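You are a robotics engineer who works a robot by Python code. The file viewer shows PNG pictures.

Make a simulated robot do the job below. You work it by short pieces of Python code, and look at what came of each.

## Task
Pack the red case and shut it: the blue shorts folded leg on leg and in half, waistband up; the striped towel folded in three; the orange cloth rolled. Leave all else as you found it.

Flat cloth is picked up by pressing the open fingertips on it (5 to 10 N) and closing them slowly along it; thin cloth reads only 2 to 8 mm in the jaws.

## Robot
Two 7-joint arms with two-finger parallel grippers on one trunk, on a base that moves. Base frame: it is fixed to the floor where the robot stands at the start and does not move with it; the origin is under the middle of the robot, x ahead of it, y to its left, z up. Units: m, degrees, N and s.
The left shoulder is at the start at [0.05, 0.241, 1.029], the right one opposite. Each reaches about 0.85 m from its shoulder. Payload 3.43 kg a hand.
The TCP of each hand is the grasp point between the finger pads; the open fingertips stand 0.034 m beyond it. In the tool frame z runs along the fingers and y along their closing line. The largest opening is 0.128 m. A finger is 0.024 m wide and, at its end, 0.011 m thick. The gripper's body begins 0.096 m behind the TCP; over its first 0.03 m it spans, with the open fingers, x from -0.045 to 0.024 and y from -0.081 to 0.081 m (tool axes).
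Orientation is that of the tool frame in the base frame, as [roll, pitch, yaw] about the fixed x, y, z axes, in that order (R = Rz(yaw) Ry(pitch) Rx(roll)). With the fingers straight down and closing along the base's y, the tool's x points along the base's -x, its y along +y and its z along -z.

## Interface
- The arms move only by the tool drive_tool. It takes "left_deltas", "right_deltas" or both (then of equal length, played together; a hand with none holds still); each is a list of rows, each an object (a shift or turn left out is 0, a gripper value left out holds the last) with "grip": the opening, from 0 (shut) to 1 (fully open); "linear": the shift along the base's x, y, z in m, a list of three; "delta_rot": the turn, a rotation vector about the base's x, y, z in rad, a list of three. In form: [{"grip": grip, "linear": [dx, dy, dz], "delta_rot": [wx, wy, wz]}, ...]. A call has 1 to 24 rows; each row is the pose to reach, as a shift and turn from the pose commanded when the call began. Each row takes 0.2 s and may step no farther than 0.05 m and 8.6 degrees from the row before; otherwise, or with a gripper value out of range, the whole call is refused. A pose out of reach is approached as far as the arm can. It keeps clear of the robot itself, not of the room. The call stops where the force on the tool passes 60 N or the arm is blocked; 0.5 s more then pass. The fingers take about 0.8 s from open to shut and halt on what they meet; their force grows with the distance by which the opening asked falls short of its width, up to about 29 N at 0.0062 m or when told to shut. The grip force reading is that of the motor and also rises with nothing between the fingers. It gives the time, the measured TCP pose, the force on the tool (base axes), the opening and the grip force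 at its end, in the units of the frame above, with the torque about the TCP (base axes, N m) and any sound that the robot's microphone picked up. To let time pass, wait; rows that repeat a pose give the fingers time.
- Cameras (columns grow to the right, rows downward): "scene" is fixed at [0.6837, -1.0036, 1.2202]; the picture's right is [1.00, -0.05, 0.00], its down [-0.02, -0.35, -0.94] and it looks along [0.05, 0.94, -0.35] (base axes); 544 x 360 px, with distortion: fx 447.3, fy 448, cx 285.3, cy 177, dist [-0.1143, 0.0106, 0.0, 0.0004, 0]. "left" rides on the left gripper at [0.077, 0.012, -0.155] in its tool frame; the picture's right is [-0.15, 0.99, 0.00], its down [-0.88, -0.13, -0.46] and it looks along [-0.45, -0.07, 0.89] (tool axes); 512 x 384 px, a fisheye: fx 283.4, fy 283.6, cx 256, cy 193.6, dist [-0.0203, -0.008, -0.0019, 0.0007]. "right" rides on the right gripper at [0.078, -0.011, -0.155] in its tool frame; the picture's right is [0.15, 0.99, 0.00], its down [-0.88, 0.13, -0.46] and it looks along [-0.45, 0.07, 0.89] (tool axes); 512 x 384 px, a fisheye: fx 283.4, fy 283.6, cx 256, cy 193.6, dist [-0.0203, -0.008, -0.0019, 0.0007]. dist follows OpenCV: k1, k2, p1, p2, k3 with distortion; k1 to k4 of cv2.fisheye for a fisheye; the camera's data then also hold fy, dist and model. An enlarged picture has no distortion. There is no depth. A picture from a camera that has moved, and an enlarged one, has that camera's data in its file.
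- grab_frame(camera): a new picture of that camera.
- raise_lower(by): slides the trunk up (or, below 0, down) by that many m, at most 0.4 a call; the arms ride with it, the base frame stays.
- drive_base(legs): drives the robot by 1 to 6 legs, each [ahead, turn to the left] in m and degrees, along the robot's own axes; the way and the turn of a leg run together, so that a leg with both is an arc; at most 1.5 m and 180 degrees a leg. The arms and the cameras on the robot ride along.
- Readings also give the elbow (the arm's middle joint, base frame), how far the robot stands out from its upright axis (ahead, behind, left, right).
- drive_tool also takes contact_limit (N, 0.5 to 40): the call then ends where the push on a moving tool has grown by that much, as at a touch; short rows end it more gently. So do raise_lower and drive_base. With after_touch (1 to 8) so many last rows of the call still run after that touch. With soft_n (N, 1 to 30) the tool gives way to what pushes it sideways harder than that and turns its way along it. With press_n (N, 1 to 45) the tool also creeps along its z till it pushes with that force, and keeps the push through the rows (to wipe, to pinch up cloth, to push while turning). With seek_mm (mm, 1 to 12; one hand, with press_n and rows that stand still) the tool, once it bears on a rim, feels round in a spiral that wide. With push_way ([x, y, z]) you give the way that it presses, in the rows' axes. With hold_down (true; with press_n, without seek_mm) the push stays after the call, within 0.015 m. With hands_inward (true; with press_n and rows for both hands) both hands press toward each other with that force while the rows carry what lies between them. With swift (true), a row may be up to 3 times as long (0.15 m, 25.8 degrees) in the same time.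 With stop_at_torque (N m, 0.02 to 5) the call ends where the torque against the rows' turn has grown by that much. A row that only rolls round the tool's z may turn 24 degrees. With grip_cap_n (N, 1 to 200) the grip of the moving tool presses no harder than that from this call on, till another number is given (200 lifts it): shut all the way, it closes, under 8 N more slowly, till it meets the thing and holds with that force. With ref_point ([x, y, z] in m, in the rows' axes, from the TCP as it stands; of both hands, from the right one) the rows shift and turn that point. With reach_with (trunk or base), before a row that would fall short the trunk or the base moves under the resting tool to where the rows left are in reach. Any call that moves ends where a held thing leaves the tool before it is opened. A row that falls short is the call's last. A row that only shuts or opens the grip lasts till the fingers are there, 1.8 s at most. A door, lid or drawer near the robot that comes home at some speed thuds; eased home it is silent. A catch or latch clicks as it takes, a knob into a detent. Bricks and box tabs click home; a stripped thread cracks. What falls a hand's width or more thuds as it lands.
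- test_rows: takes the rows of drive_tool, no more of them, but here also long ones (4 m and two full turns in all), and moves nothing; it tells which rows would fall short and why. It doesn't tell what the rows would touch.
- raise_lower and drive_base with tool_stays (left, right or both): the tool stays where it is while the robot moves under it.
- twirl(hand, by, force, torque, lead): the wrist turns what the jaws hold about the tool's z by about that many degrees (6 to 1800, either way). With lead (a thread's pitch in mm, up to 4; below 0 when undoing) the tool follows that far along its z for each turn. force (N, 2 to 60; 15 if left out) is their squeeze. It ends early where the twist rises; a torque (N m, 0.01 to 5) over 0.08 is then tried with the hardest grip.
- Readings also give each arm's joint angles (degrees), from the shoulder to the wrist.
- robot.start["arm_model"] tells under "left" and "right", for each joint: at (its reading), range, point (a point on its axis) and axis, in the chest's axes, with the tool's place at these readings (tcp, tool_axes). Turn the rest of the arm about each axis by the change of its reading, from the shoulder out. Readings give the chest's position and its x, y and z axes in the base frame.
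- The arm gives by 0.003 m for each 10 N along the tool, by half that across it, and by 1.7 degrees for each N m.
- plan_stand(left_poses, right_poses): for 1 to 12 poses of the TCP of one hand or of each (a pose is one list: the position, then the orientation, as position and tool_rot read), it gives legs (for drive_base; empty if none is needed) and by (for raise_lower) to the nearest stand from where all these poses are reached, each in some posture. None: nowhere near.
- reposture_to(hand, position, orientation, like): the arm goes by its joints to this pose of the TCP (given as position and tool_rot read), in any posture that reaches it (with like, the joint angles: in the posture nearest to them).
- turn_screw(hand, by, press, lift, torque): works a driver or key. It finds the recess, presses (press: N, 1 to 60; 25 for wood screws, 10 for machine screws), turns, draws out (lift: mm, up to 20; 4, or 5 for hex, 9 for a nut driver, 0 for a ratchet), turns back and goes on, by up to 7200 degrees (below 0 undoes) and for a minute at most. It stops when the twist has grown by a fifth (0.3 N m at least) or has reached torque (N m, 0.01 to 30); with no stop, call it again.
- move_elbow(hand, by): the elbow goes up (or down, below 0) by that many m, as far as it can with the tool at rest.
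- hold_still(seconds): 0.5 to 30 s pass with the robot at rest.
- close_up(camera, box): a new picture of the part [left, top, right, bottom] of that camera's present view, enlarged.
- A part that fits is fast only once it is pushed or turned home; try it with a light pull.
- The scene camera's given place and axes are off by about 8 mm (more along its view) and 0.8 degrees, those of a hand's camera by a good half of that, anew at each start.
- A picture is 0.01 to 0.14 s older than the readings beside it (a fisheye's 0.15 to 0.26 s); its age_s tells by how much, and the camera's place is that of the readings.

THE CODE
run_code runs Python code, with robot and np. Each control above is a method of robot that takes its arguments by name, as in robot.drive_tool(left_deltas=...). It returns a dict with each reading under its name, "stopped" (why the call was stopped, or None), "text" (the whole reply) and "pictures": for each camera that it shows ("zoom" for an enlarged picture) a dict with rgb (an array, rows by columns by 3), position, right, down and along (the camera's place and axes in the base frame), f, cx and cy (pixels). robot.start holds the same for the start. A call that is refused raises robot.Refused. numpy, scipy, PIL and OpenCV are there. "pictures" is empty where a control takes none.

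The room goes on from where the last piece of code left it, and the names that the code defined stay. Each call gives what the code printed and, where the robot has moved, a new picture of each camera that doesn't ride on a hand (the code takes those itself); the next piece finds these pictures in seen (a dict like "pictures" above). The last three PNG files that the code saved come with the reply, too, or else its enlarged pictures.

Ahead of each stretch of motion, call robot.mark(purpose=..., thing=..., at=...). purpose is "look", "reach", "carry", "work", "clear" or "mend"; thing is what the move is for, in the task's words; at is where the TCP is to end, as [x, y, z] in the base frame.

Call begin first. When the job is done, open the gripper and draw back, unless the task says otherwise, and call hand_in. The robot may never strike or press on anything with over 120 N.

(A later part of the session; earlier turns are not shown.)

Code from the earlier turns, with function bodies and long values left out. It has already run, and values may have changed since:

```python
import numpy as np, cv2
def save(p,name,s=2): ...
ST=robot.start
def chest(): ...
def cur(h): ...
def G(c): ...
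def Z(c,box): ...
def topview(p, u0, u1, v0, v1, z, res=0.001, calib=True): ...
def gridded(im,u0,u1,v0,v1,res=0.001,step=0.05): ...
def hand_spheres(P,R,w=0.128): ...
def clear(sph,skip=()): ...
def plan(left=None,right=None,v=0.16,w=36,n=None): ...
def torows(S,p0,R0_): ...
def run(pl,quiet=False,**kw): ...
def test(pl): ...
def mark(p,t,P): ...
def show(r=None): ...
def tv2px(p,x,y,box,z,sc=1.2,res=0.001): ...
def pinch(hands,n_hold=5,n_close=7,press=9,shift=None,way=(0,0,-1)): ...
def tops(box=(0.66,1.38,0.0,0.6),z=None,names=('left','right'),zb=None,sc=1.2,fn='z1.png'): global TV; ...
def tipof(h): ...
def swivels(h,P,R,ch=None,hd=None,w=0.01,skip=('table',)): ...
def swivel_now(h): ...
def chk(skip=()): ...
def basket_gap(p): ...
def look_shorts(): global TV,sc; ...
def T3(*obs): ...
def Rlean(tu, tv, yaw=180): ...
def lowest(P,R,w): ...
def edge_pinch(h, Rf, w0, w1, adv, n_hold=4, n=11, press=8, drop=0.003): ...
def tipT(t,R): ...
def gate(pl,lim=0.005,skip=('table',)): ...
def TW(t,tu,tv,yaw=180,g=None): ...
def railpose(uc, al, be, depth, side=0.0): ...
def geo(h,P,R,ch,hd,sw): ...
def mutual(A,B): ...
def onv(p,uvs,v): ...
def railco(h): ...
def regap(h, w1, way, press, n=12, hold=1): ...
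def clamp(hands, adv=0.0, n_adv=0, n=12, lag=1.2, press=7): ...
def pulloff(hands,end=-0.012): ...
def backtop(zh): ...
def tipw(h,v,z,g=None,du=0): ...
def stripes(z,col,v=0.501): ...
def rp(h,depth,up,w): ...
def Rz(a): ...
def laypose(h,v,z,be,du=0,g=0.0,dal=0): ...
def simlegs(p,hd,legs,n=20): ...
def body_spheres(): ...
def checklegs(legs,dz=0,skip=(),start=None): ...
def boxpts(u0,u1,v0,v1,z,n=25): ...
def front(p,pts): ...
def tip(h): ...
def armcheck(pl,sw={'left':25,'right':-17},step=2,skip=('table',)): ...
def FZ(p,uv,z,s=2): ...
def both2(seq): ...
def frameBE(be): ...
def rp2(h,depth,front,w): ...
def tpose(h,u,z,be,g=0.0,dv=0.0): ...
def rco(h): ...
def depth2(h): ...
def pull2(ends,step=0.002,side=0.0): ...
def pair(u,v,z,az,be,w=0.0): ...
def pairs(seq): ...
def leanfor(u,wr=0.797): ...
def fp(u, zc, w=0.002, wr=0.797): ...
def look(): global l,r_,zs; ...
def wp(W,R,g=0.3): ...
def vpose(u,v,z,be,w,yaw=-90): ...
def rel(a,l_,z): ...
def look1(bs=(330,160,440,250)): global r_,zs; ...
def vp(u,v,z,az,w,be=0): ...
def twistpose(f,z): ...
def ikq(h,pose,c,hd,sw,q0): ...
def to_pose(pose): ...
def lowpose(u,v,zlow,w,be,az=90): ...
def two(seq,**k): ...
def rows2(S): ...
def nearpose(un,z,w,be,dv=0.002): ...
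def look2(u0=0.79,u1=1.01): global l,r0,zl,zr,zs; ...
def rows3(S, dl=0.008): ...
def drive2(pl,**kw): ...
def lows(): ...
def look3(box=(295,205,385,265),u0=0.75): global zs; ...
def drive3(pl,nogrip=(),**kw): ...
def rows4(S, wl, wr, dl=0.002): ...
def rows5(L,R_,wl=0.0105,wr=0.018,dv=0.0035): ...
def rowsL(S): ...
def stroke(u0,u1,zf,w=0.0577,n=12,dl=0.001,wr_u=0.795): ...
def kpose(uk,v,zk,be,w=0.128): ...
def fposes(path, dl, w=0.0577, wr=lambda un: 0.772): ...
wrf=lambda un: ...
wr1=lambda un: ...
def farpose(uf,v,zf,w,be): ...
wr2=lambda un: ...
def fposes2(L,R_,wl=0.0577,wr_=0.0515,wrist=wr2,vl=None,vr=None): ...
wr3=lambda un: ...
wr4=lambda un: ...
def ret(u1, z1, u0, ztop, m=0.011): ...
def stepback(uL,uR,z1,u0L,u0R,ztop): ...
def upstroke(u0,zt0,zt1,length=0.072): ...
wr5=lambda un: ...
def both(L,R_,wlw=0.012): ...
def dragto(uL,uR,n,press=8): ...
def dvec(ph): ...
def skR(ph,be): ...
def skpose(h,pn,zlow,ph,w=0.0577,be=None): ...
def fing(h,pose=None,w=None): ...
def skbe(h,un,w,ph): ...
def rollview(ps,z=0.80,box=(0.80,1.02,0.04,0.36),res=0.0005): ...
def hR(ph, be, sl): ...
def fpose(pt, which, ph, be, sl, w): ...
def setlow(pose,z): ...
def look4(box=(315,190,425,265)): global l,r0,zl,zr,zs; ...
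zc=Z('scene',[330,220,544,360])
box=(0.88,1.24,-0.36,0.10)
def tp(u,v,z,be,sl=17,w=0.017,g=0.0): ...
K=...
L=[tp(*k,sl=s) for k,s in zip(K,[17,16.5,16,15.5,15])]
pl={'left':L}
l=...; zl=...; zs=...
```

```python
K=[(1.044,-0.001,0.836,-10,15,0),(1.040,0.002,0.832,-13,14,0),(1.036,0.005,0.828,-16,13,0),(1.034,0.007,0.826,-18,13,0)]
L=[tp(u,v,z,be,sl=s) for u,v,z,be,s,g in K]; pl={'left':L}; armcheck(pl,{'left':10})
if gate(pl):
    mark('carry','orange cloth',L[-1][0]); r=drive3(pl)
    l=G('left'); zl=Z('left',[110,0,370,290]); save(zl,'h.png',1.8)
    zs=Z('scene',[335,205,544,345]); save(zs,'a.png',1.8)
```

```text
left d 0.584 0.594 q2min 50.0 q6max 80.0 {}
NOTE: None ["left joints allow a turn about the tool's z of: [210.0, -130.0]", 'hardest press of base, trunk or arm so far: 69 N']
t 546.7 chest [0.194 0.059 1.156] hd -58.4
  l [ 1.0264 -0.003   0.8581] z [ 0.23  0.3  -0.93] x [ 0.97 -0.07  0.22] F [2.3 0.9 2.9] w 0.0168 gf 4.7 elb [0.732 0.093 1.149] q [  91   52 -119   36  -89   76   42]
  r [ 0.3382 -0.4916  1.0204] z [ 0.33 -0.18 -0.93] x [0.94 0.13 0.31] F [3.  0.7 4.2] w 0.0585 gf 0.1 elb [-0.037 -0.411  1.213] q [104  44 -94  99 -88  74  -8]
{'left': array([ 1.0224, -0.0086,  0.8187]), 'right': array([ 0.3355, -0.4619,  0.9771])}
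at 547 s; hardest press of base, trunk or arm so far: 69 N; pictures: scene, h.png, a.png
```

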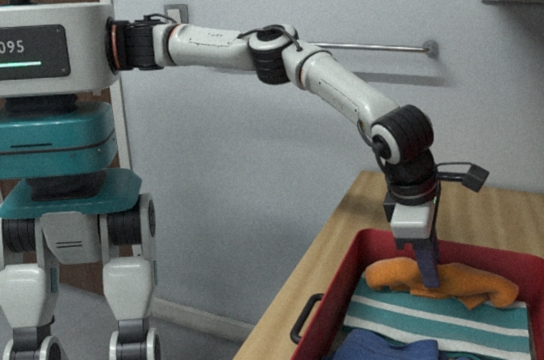

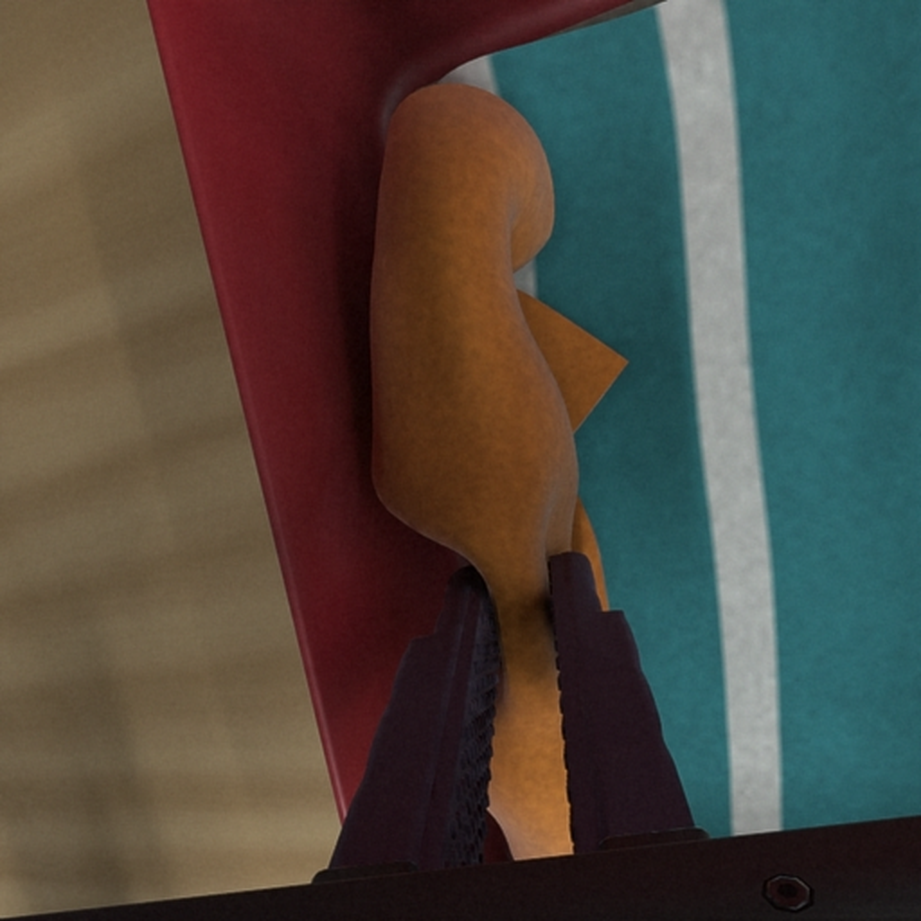

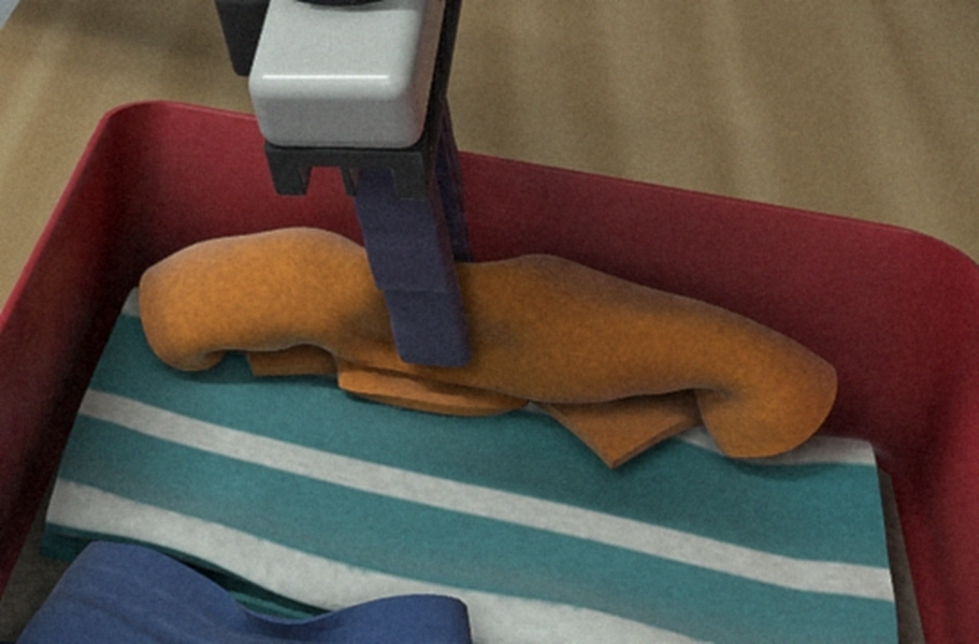

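```python
K=[(1.034,0.006,0.827,-17,13,0.024),(1.034,0.003,0.828,-15,13,0.036),(1.034,0.0,0.829,-12,13,0.048),(1.034,-0.002,0.831,-9,13,0.054),(1.034,-0.002,0.834,-7,13,0.054),(1.035,-0.002,0.846,-5,14,0.054),(1.037,-0.002,0.864,-3,15,0.054),(1.04,-0.002,0.880,-1,16,0.054),(1.042,-0.002,0.887,0,17,0.054)]
L=[tp(u,v,z,be,sl=s,g=w/0.128) for u,v,z,be,s,w in K]; pl={'left':L}; armcheck(pl,{'left':10})
print([clear(hand_spheres(P,R,g*0.128),('table',))[0][0] for P,R,g in L])
def look5():
    global l,zl,zs
    l=G('left'); zl=Z('left',[110,0,400,310]); save(zl,'h.png',1.8)
    zs=Z('scene',[335,205,544,345]); save(zs,'a.png',1.8)
if gate(pl,lim=0.003):
    mark('clear','orange cloth',L[-1][0]); r=drive3(pl); look5()
```

```text
left d 0.557 0.593 q2min 51.0 q6max 80.0 {}
[0.017, 0.014, 0.01, 0.007, 0.006, 0.006, 0.008, 0.011, 0.015]
NOTE: None ["left joints allow a turn about the tool's z of: [210.0, -120.0]", 'hardest press of base, trunk or arm so far: 69 N']
t 549.0 chest [0.194 0.058 1.156] hd -58.4
  l [ 1.0316 -0.0025  0.9192] z [ 0.29  0.01 -0.96] x [0.96 0.   0.29] F [2.2 1.  0.8] w 0.0542 gf 0.0 elb [0.732 0.185 1.181] q [ 105   69 -117   56  -91   70   46]
  r [ 0.3381 -0.4919  1.0202] z [ 0.33 -0.18 -0.93] x [0.94 0.13 0.31] F [ 2.9 -0.3  2.2] w 0.0585 gf 0.0 elb [-0.037 -0.411  1.213] q [104  44 -94  99 -88  74  -8]
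{'left': array([ 1.0302, -0.0384,  0.8829]), 'right': array([ 0.3355, -0.4621,  0.9769])}
at 549 s; hardest press of base, trunk or arm so far: 69 N; pictures: scene, h.png, a.png
```

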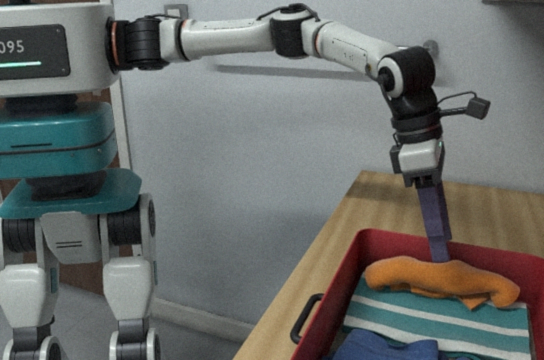

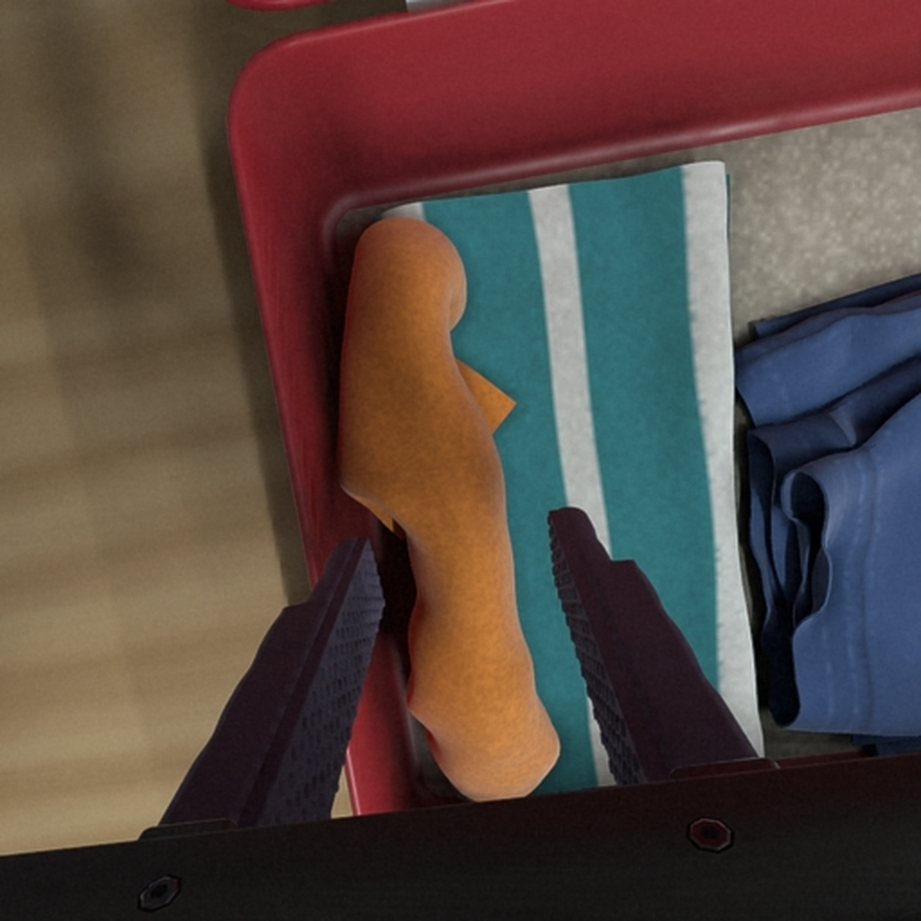

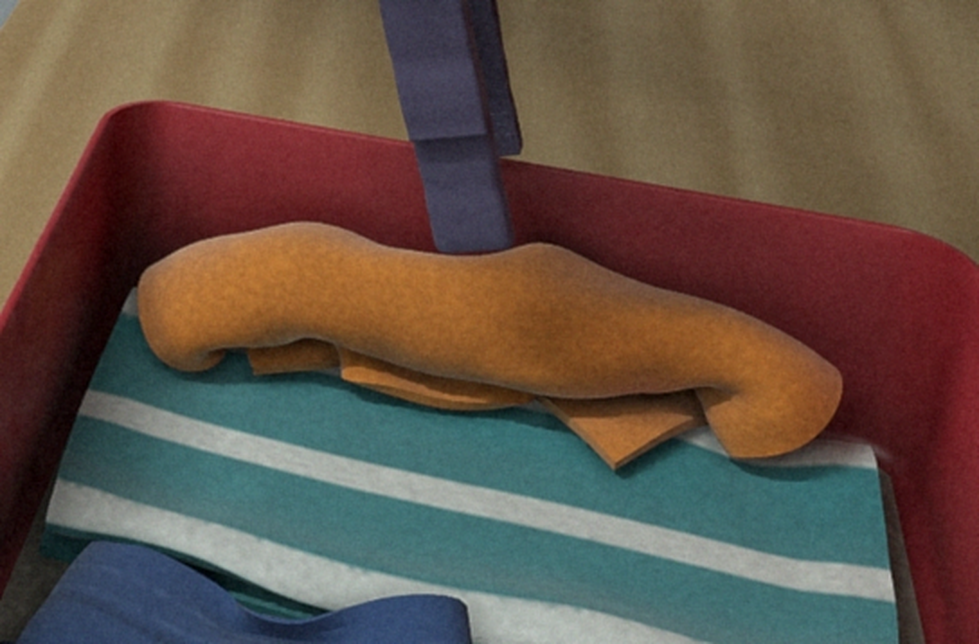

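```python
for nm,a,b in[('end tip',(838,372),(400,219)),('crease',(700,392),(452,335)),('corner',(617,467),(516,403)),('bulge',(540,243),(345,487)),('near end',(142,275),(480,800))]:
    print(nm,T3((zs,np.array(a)/1.8),(zl,np.array(b)/1.8)))
box=(0.89,1.21,-0.14,0.07); save(np.hstack([gridded(topview(l,*box,z,0.0004),*box,0.0004,0.02) for z in(0.835,0.805)]),'t.png',1.2)
print(onv(zs,np.array([[140,290],[190,370],[230,240],[310,224],[430,253],[640,285],[740,318],[800,345],[840,385],[770,457],[730,455],[540,395],[400,370]])/1.8,0.005).round(3))
```

```text
end tip (array([1.1577, 0.0035, 0.8385]), [0.0015, 0.0015])
crease (array([ 1.1179, -0.0084,  0.8276]), [0.0028, 0.0028])
corner (array([ 1.0936, -0.0299,  0.8052]), [0.0016, 0.0016])
bulge (array([1.0654, 0.0384, 0.846 ]), [0.005, 0.005])
near end (array([0.9231, 0.0102, 0.8152]), [0.0021, 0.0021])
[[0.922 0.005 0.813]
 [0.943 0.005 0.782]
 [0.954 0.005 0.842]
 [0.981 0.005 0.855]
 [1.023 0.005 0.853]
 [1.092 0.005 0.856]
 [1.124 0.005 0.85 ]
 [1.144 0.005 0.844]
 [1.158 0.005 0.832]
 [1.142 0.005 0.798]
 [1.13  0.005 0.796]
 [1.067 0.005 0.804]
 [1.019 0.005 0.802]]
at 549 s; hardest press of base, trunk or arm so far: 69 N; pictures: t.png
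```

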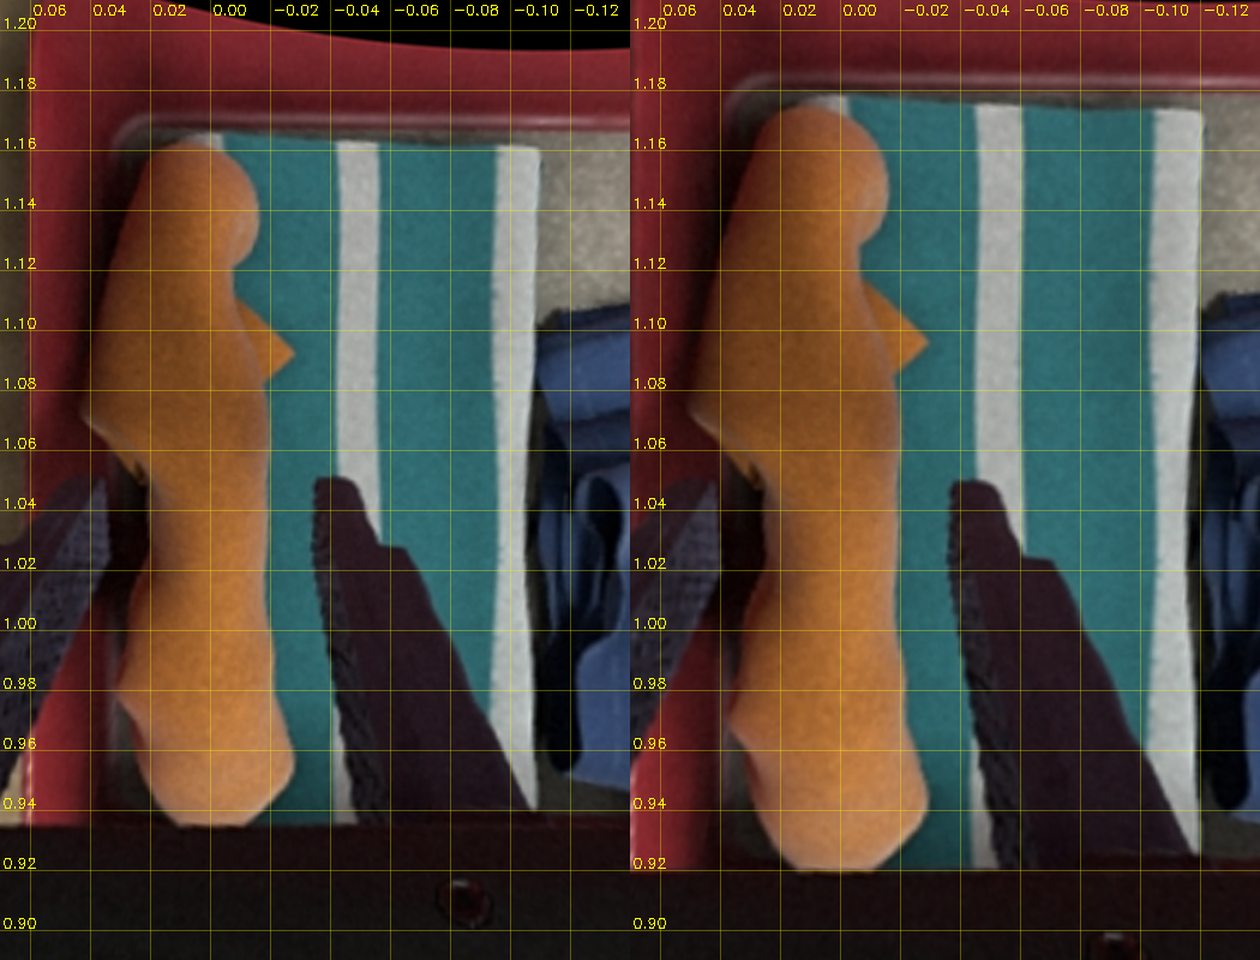

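```python
def tq(u,v,z,be,sl,w,ph=90):
    P,R,_=fpose([u,v,z],0,ph,be,sl,0.02); return (P,R,w/0.128)
K=[(1.05,-0.001,0.888,-1,19,0.054),(1.068,0.001,0.888,-3,23,0.052),(1.089,0.003,0.884,-5,28,0.050),(1.107,0.005,0.874,-7,32,0.050),(1.121,0.006,0.860,-9,35,0.050),(1.131,0.006,0.845,-10,37,0.050),(1.138,0.006,0.832,-10,37,0.050),(1.141,0.006,0.825,-10,37,0.050)]
L=[tq(*k) for k in K]; pl={'left':L}; armcheck(pl,{'left':10})
print([clear(hand_spheres(P,R,g*0.128),('table',))[0] for P,R,g in L])
if gate(pl,lim=0.0):
    mark('mend','orange cloth',L[-1][0]); r=drive3(pl); look5()
```

```text
left d 0.557 0.592 q2min 55.0 q6max 71.0 {}
[(0.016, 'cleft', 'finger'), (0.016, 'cleft', 'finger'), (0.012, 'cleft', 'finger'), (0.005, 'cleft', 'finger'), (0.003, 'cleft', 'finger'), (0.001, 'cleft', 'finger'), (0.001, 'cleft', 'finger'), (0.001, 'cleft', 'finger')]
NOTE: None ["left joints allow a turn about the tool's z of: [220.0, -120.0]", 'hardest press of base, trunk or arm so far: 69 N']
t 551.6 chest [0.194 0.058 1.156] hd -58.4
  l [1.1206 0.002  0.8515] z [ 0.6   0.13 -0.79] x [ 0.8  -0.1   0.59] F [ 3.1  2.9 -0.2] w 0.0503 gf 0.1 elb [0.734 0.117 1.135] q [  87   57 -120   37 -101   48   52]
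  r [ 0.3381 -0.4918  1.0203] z [ 0.33 -0.18 -0.93] x [0.94 0.13 0.31] F [2.1 0.5 2. ] w 0.0585 gf 0.0 elb [-0.037 -0.411  1.213] q [104  44 -94  99 -88  74  -8]
{'left': array([ 1.1314, -0.026 ,  0.8119]), 'right': array([ 0.3355, -0.462 ,  0.977 ])}
at 552 s; hardest press of base, trunk or arm so far: 69 N; pictures: scene, h.png, a.png
```

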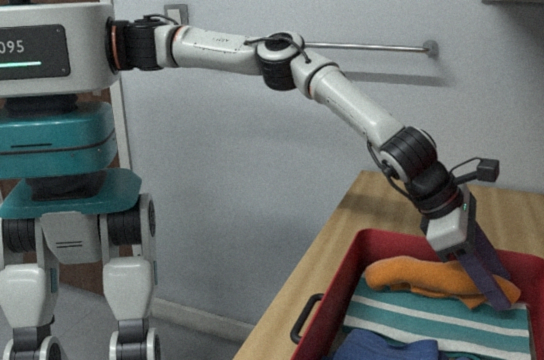

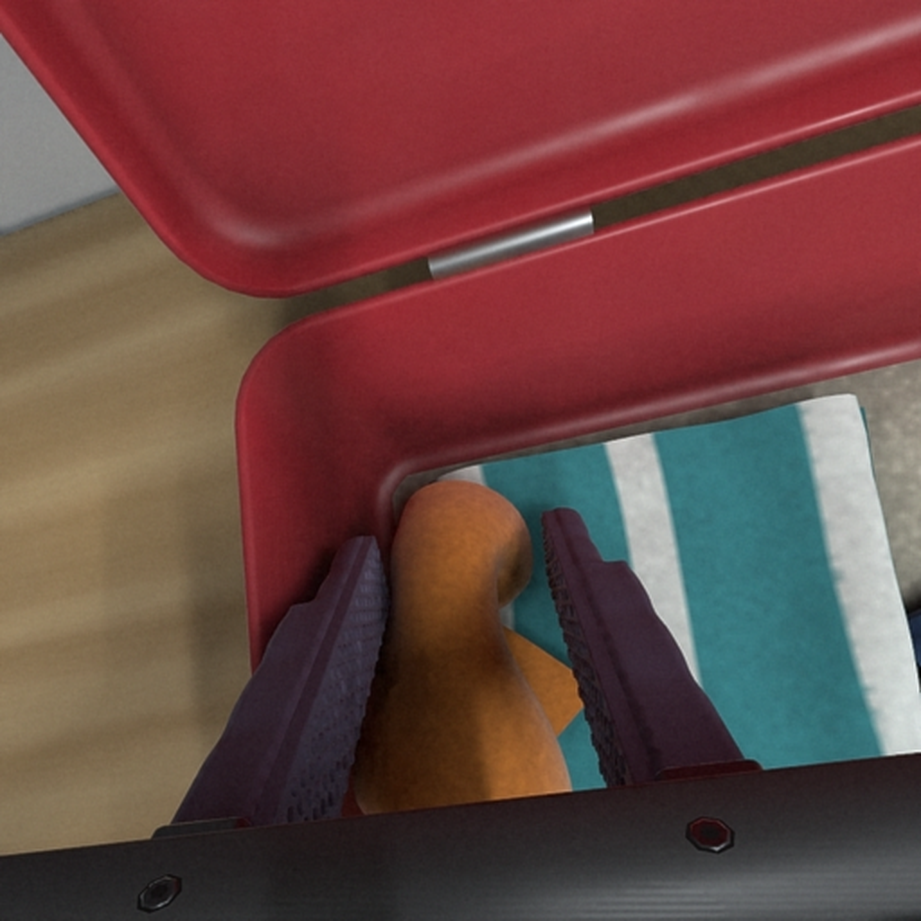

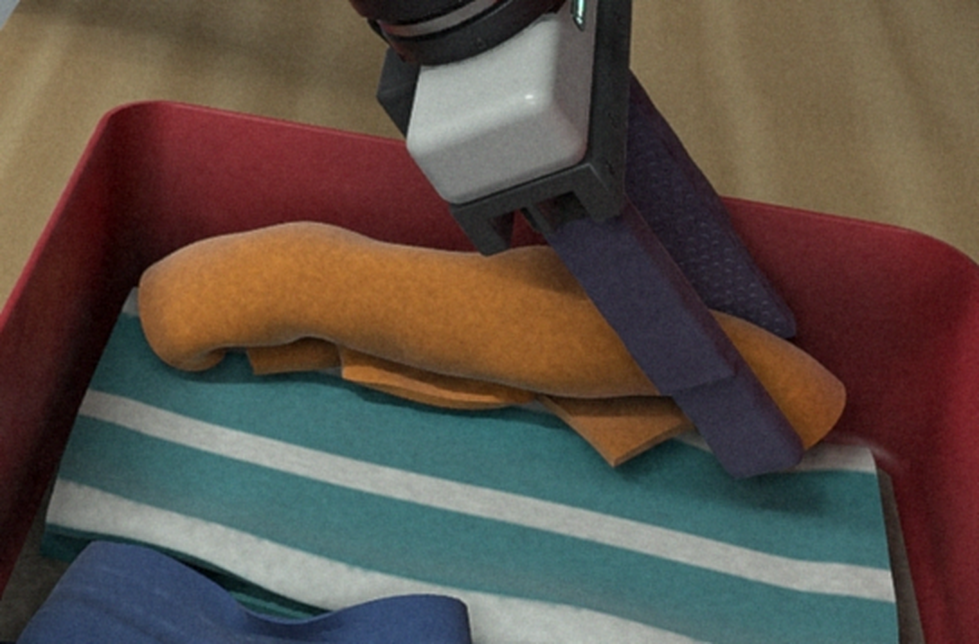

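```python
K=[(1.145,0.006,0.826,-10,38,0.047),(1.149,0.007,0.827,-10,38.5,0.040),(1.150,0.008,0.827,-10,38.5,0.030),(1.150,0.008,0.827,-10,38.5,0.018),(1.150,0.008,0.827,-10,38.5,0.0)]
L=[tq(*k) for k in K]; pl={'left':L}
if gate(pl,lim=0.0):
    mark('mend','orange cloth',L[-1][0]); r=drive3(pl,grip_cap_n=6)
    if ST['left_grip_width']>0.006:
        K=[(1.150,0.008,0.832,-10,39,0),(1.151,0.006,0.842,-9,41,0),(1.153,0.002,0.856,-7,44,0),(1.155,-0.004,0.870,-5,47,0),(1.156,-0.011,0.882,-3,50,0),(1.156,-0.016,0.889,-2,52,0)]
        L=[tq(*k) for k in K]; pl={'left':L}; armcheck(pl,{'left':10})
        if gate(pl,lim=0.003):
            mark('mend','orange cloth',L[-1][0]); r=drive3(pl)
    look5()
```

```text
NOTE: None ["left joints allow a turn about the tool's z of: [220.0, -120.0]", 'hardest press of base, trunk or arm so far: 69 N']
t 555.6 chest [0.194 0.059 1.156] hd -58.4
  l [1.1287 0.003  0.8539] z [ 0.62  0.14 -0.77] x [ 0.78 -0.11  0.61] F [2.1 2.5 0.7] w 0.0152 gf 5.0 elb [0.733 0.11  1.131] q [  86   55 -120   34 -102   47   51]
  r [ 0.3382 -0.4917  1.0203] z [ 0.33 -0.18 -0.93] x [0.94 0.13 0.31] F [2.2 0.3 2.5] w 0.0585 gf 0.1 elb [-0.037 -0.411  1.213] q [104  44 -94  99 -88  74  -8]
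{'left': array([ 1.1406, -0.0072,  0.8174]), 'right': array([ 0.3356, -0.462 ,  0.977 ])}
   left d 0.553 0.592 q2min 55.0 q6max 51.0 {}
NOTE: None ["left joints allow a turn about the tool's z of: [250.0, -100.0]", 'hardest press of base, trunk or arm so far: 69 N']
t 557.4 chest [0.194 0.059 1.156] hd -58.4
  l [ 1.1292 -0.0161  0.9099] z [ 0.79  0.02 -0.61] x [ 0.62 -0.03  0.79] F [ 3.4  3.7 -2.1] w 0.0152 gf 4.9 elb [0.735 0.168 1.161] q [  97   66 -124   58 -130   44   80]
  r [ 0.3382 -0.4917  1.0203] z [ 0.33 -0.18 -0.93] x [0.94 0.13 0.31] F [1.1 0.8 2.9] w 0.0585 gf 0.0 elb [-0.036 -0.412  1.213] q [104  44 -94  99 -88  74  -8]
{'left': array([ 1.1486, -0.0316,  0.879 ]), 'right': array([ 0.3356, -0.462 ,  0.977 ])}
at 557 s; hardest press of base, trunk or arm so far: 69 N; pictures: scene, h.png, a.png
```

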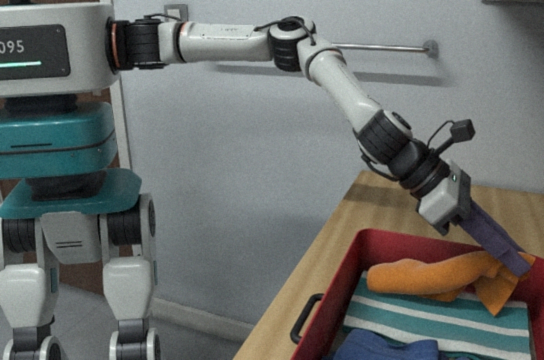

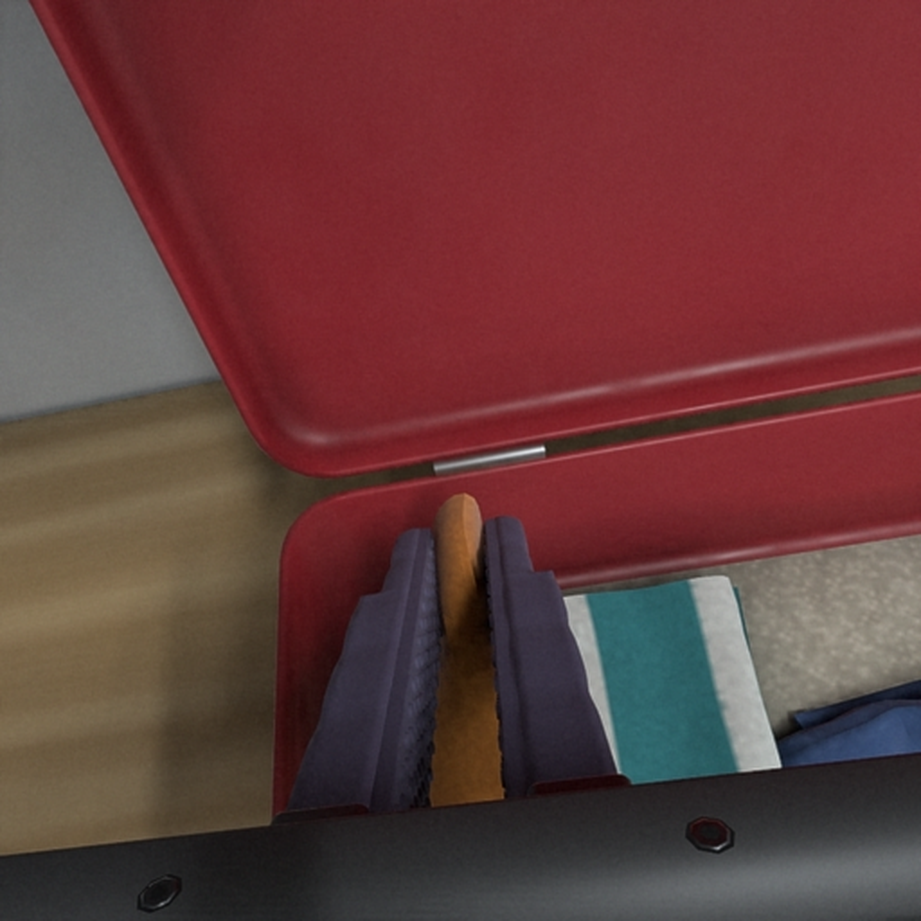

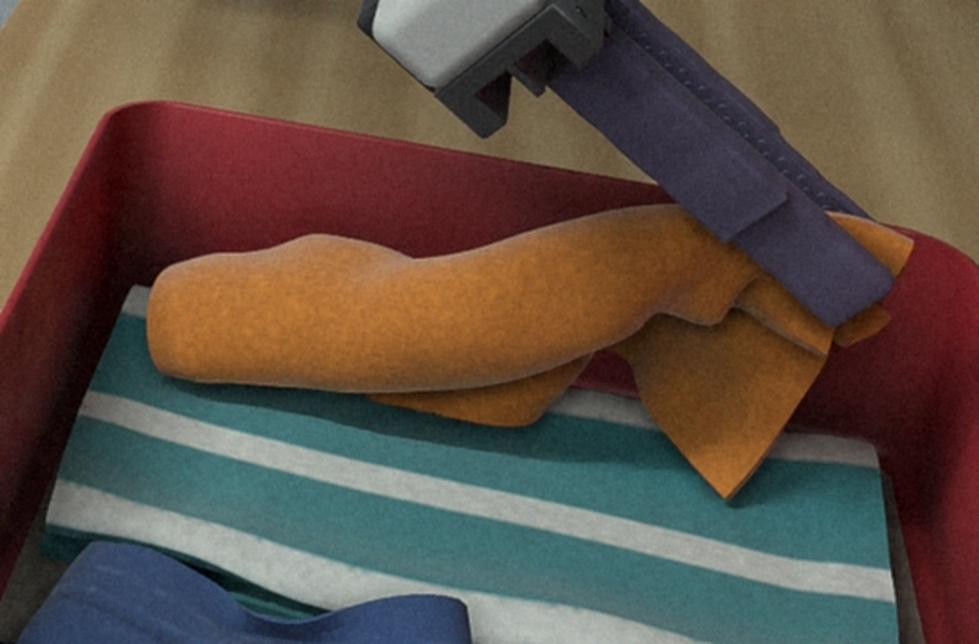

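```python
print(onv(zs,np.array([[912,240],[727,499],[150,300],[160,370],[830,350],[650,207]])/1.8,-0.015).round(3))
K=[(1.158,-0.022,0.890,-3,57,0),(1.161,-0.029,0.889,-5,62,0),(1.163,-0.033,0.886,-7,66,0),(1.165,-0.030,0.879,-10,66,0),(1.166,-0.022,0.871,-13,64,0),(1.167,-0.012,0.863,-16,62,0),(1.168,-0.003,0.855,-19,59,0),(1.168,0.005,0.847,-22,56,0),(1.168,0.010,0.841,-24,54,0),(1.168,0.012,0.838,-25,53,0)]
L=[tq(*k) for k in K]; pl={'left':L}; armcheck(pl,{'left':10})
c,hd=chest(); q=ST['left_joint angles']
for P,R,g in L:
    S=hand_spheres(P,R,0.016); (qq,e1,e2,_),d=ikq('left',(P,R),c,hd,15,q); q=qq
    print(clear(S,('table',))[:2],round(min(s[0][2]-s[1] for s in S if s[2]=='body'),3),qq.round(),round(d,3))
print(gate(pl,lim=0.003))
```

```text
[[ 1.164 -0.015  0.902]
 [ 1.129 -0.015  0.792]
 [ 0.929 -0.015  0.822]
 [ 0.935 -0.015  0.793]
 [ 1.149 -0.015  0.857]
 [ 1.089 -0.015  0.897]]
   left d 0.548 0.589 q2min 52.0 q6max 51.0 {}
[(0.032, 'cback', 'finger'), (0.033, 'lid', 'finger')] 0.921 [  80.   68. -100.   60. -145.   48.   82.] 0.548
[(0.029, 'cback', 'finger'), (0.03, 'lid', 'finger')] 0.906 [  76.   66.  -97.   60. -155.   50.   88.] 0.548
[(0.026, 'cback', 'finger'), (0.029, 'lid', 'finger')] 0.89 [  72.   65.  -95.   59. -163.   51.   92.] 0.55
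[(0.021, 'cback', 'finger'), (0.027, 'lid', 'finger')] 0.879 [  70.   63.  -94.   57. -163.   51.   90.] 0.555
[(0.018, 'cback', 'finger'), (0.026, 'lid', 'finger')] 0.872 [  70.   62.  -93.   55. -160.   51.   85.] 0.56
[(0.016, 'cback', 'finger'), (0.024, 'lid', 'finger')] 0.865 [  70.   62.  -93.   53. -158.   52.   80.] 0.564
[(0.015, 'cback', 'finger'), (0.024, 'lid', 'finger')] 0.859 [  70.   60.  -93.   49. -153.   52.   74.] 0.571
[(0.015, 'cback', 'finger'), (0.02, 'cleft', 'finger')] 0.853 [  70.   58.  -93.   45. -149.   53.   68.] 0.579
[(0.014, 'cback', 'finger'), (0.016, 'cleft', 'finger')] 0.849 [  70.   56.  -93.   41. -147.   53.   64.] 0.585
[(0.014, 'cback', 'finger'), (0.014, 'cleft', 'finger')] 0.846 [  70.   55.  -93.   39. -145.   53.   62.] 0.589
True
at 557 s; hardest press of base, trunk or arm so far: 69 N; pictures: scene
```

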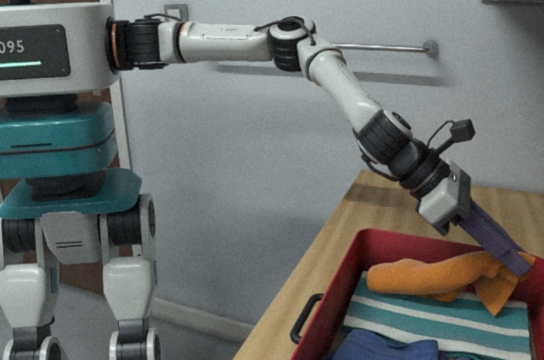

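```python
K=[(1.157,-0.017,0.893,-3,55,0),(1.159,-0.018,0.896,-5,59,0),(1.162,-0.018,0.894,-7,63,0),(1.165,-0.017,0.886,-10,64,0),(1.167,-0.014,0.876,-13,63,0),(1.168,-0.009,0.866,-16,62,0),(1.169,-0.003,0.856,-19,60,0),(1.170,0.003,0.848,-21,58,0),(1.170,0.007,0.842,-22,56,0)]
L=[tq(*k) for k in K]; pl={'left':L}; armcheck(pl,{'left':10})
if gate(pl,lim=0.003):
    mark('mend','orange cloth',L[-1][0]); r=drive3(pl); look5()
```

```text
left d 0.544 0.582 q2min 54.0 q6max 49.0 {}
NOTE: None ["left joints allow a turn about the tool's z of: [250.0, -100.0]", 'hardest press of base, trunk or arm so far: 69 N']
t 559.8 chest [0.194 0.058 1.156] hd -58.4
  l [ 1.1416 -0.0008  0.8592] z [ 0.83  0.21 -0.52] x [ 0.56 -0.31  0.77] F [ 2.   1.3 -0.3] w 0.0148 gf 4.3 elb [0.732 0.108 1.123] q [  84   55 -126   43 -133   46   77]
  r [ 0.3382 -0.4918  1.0203] z [ 0.33 -0.18 -0.93] x [0.94 0.13 0.31] F [ 2.7 -0.4  3.2] w 0.0585 gf 0.0 elb [-0.036 -0.412  1.213] q [104  44 -94  99 -88  74  -8]
{'left': array([ 1.1629, -0.0053,  0.8261]), 'right': array([ 0.3356, -0.4621,  0.977 ])}
at 560 s; hardest press of base, trunk or arm so far: 69 N; pictures: scene, h.png, a.png
```

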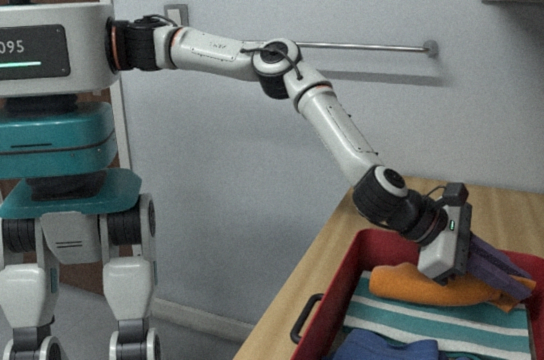

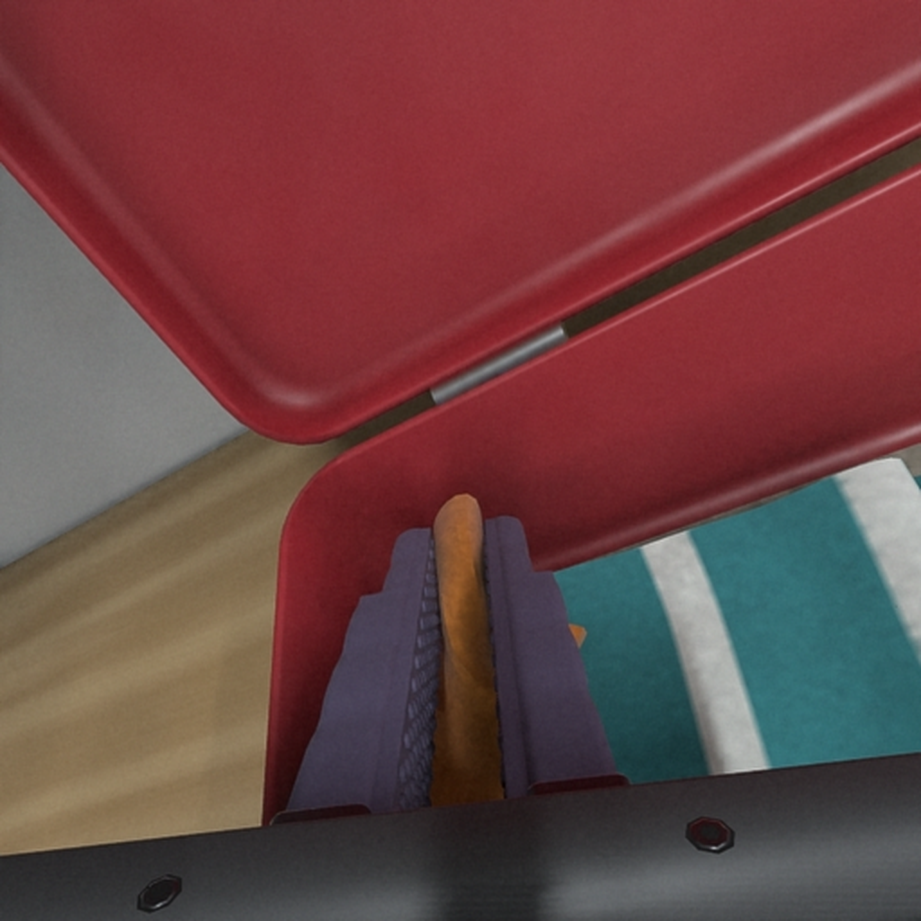

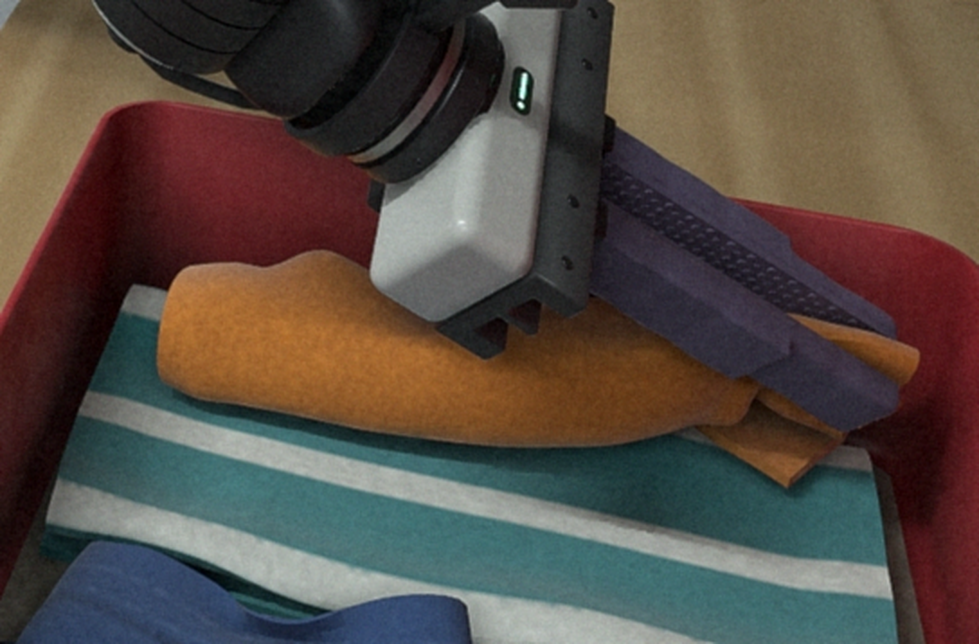

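```python
K=[(1.170,0.007,0.839,-22,55,0.020),(1.170,0.006,0.838,-21,54,0.032),(1.169,0.004,0.839,-19,53,0.044),(1.168,0.002,0.842,-17,52,0.050),(1.165,0.0,0.852,-14,50,0.050),(1.158,-0.003,0.870,-10,46,0.050),(1.144,-0.007,0.892,-6,40,0.050),(1.122,-0.012,0.914,-3,34,0.050),(1.096,-0.016,0.934,0,28,0.050),(1.075,-0.02,0.948,0,23,0.050),(1.065,-0.021,0.954,0,20,0.050)]
L=[tq(*k) for k in K]; pl={'left':L}; armcheck(pl,{'left':10})
print([clear(hand_spheres(P,R,g*0.128),('table',))[0][0] for P,R,g in L])
if gate(pl,lim=0.002):
    mark('clear','orange cloth',L[-1][0]); r=drive3(pl); look5()
    box=(0.89,1.21,-0.14,0.07); save(np.hstack([gridded(topview(l,*box,z,0.0004),*box,0.0004,0.02) for z in(0.83,0.805)]),'t.png',1.2)
```

```text
left d 0.567 0.585 q2min 53.0 q6max 75.0 {'shelf': (0.051, 'fore', 10)}
[0.012, 0.012, 0.008, 0.006, 0.007, 0.011, 0.024, 0.044, 0.062, 0.064, 0.054]
NOTE: None ["left joints allow a turn about the tool's z of: [210.0, -130.0]", 'hardest press of base, trunk or arm so far: 69 N']
t 562.4 chest [0.194 0.059 1.156] hd -58.4
  l [ 1.0539 -0.0206  0.9867] z [ 0.34  0.   -0.94] x [ 0.94 -0.    0.34] F [2.6 2.  1.9] w 0.0499 gf 0.0 elb [0.733 0.159 1.192] q [ 106   64 -107   48  -96   78   42]
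  r [ 0.3382 -0.4916  1.0204] z [ 0.33 -0.18 -0.93] x [0.94 0.13 0.31] F [2.6 0.3 2.3] w 0.0585 gf 0.2 elb [-0.036 -0.412  1.213] q [104  44 -94  99 -88  74  -8]
{'left': array([ 1.0543, -0.0543,  0.9505]), 'right': array([ 0.3355, -0.4619,  0.9771])}
at 562 s; hardest press of base, trunk or arm so far: 69 N; pictures: scene, h.png, a.png, t.png
```

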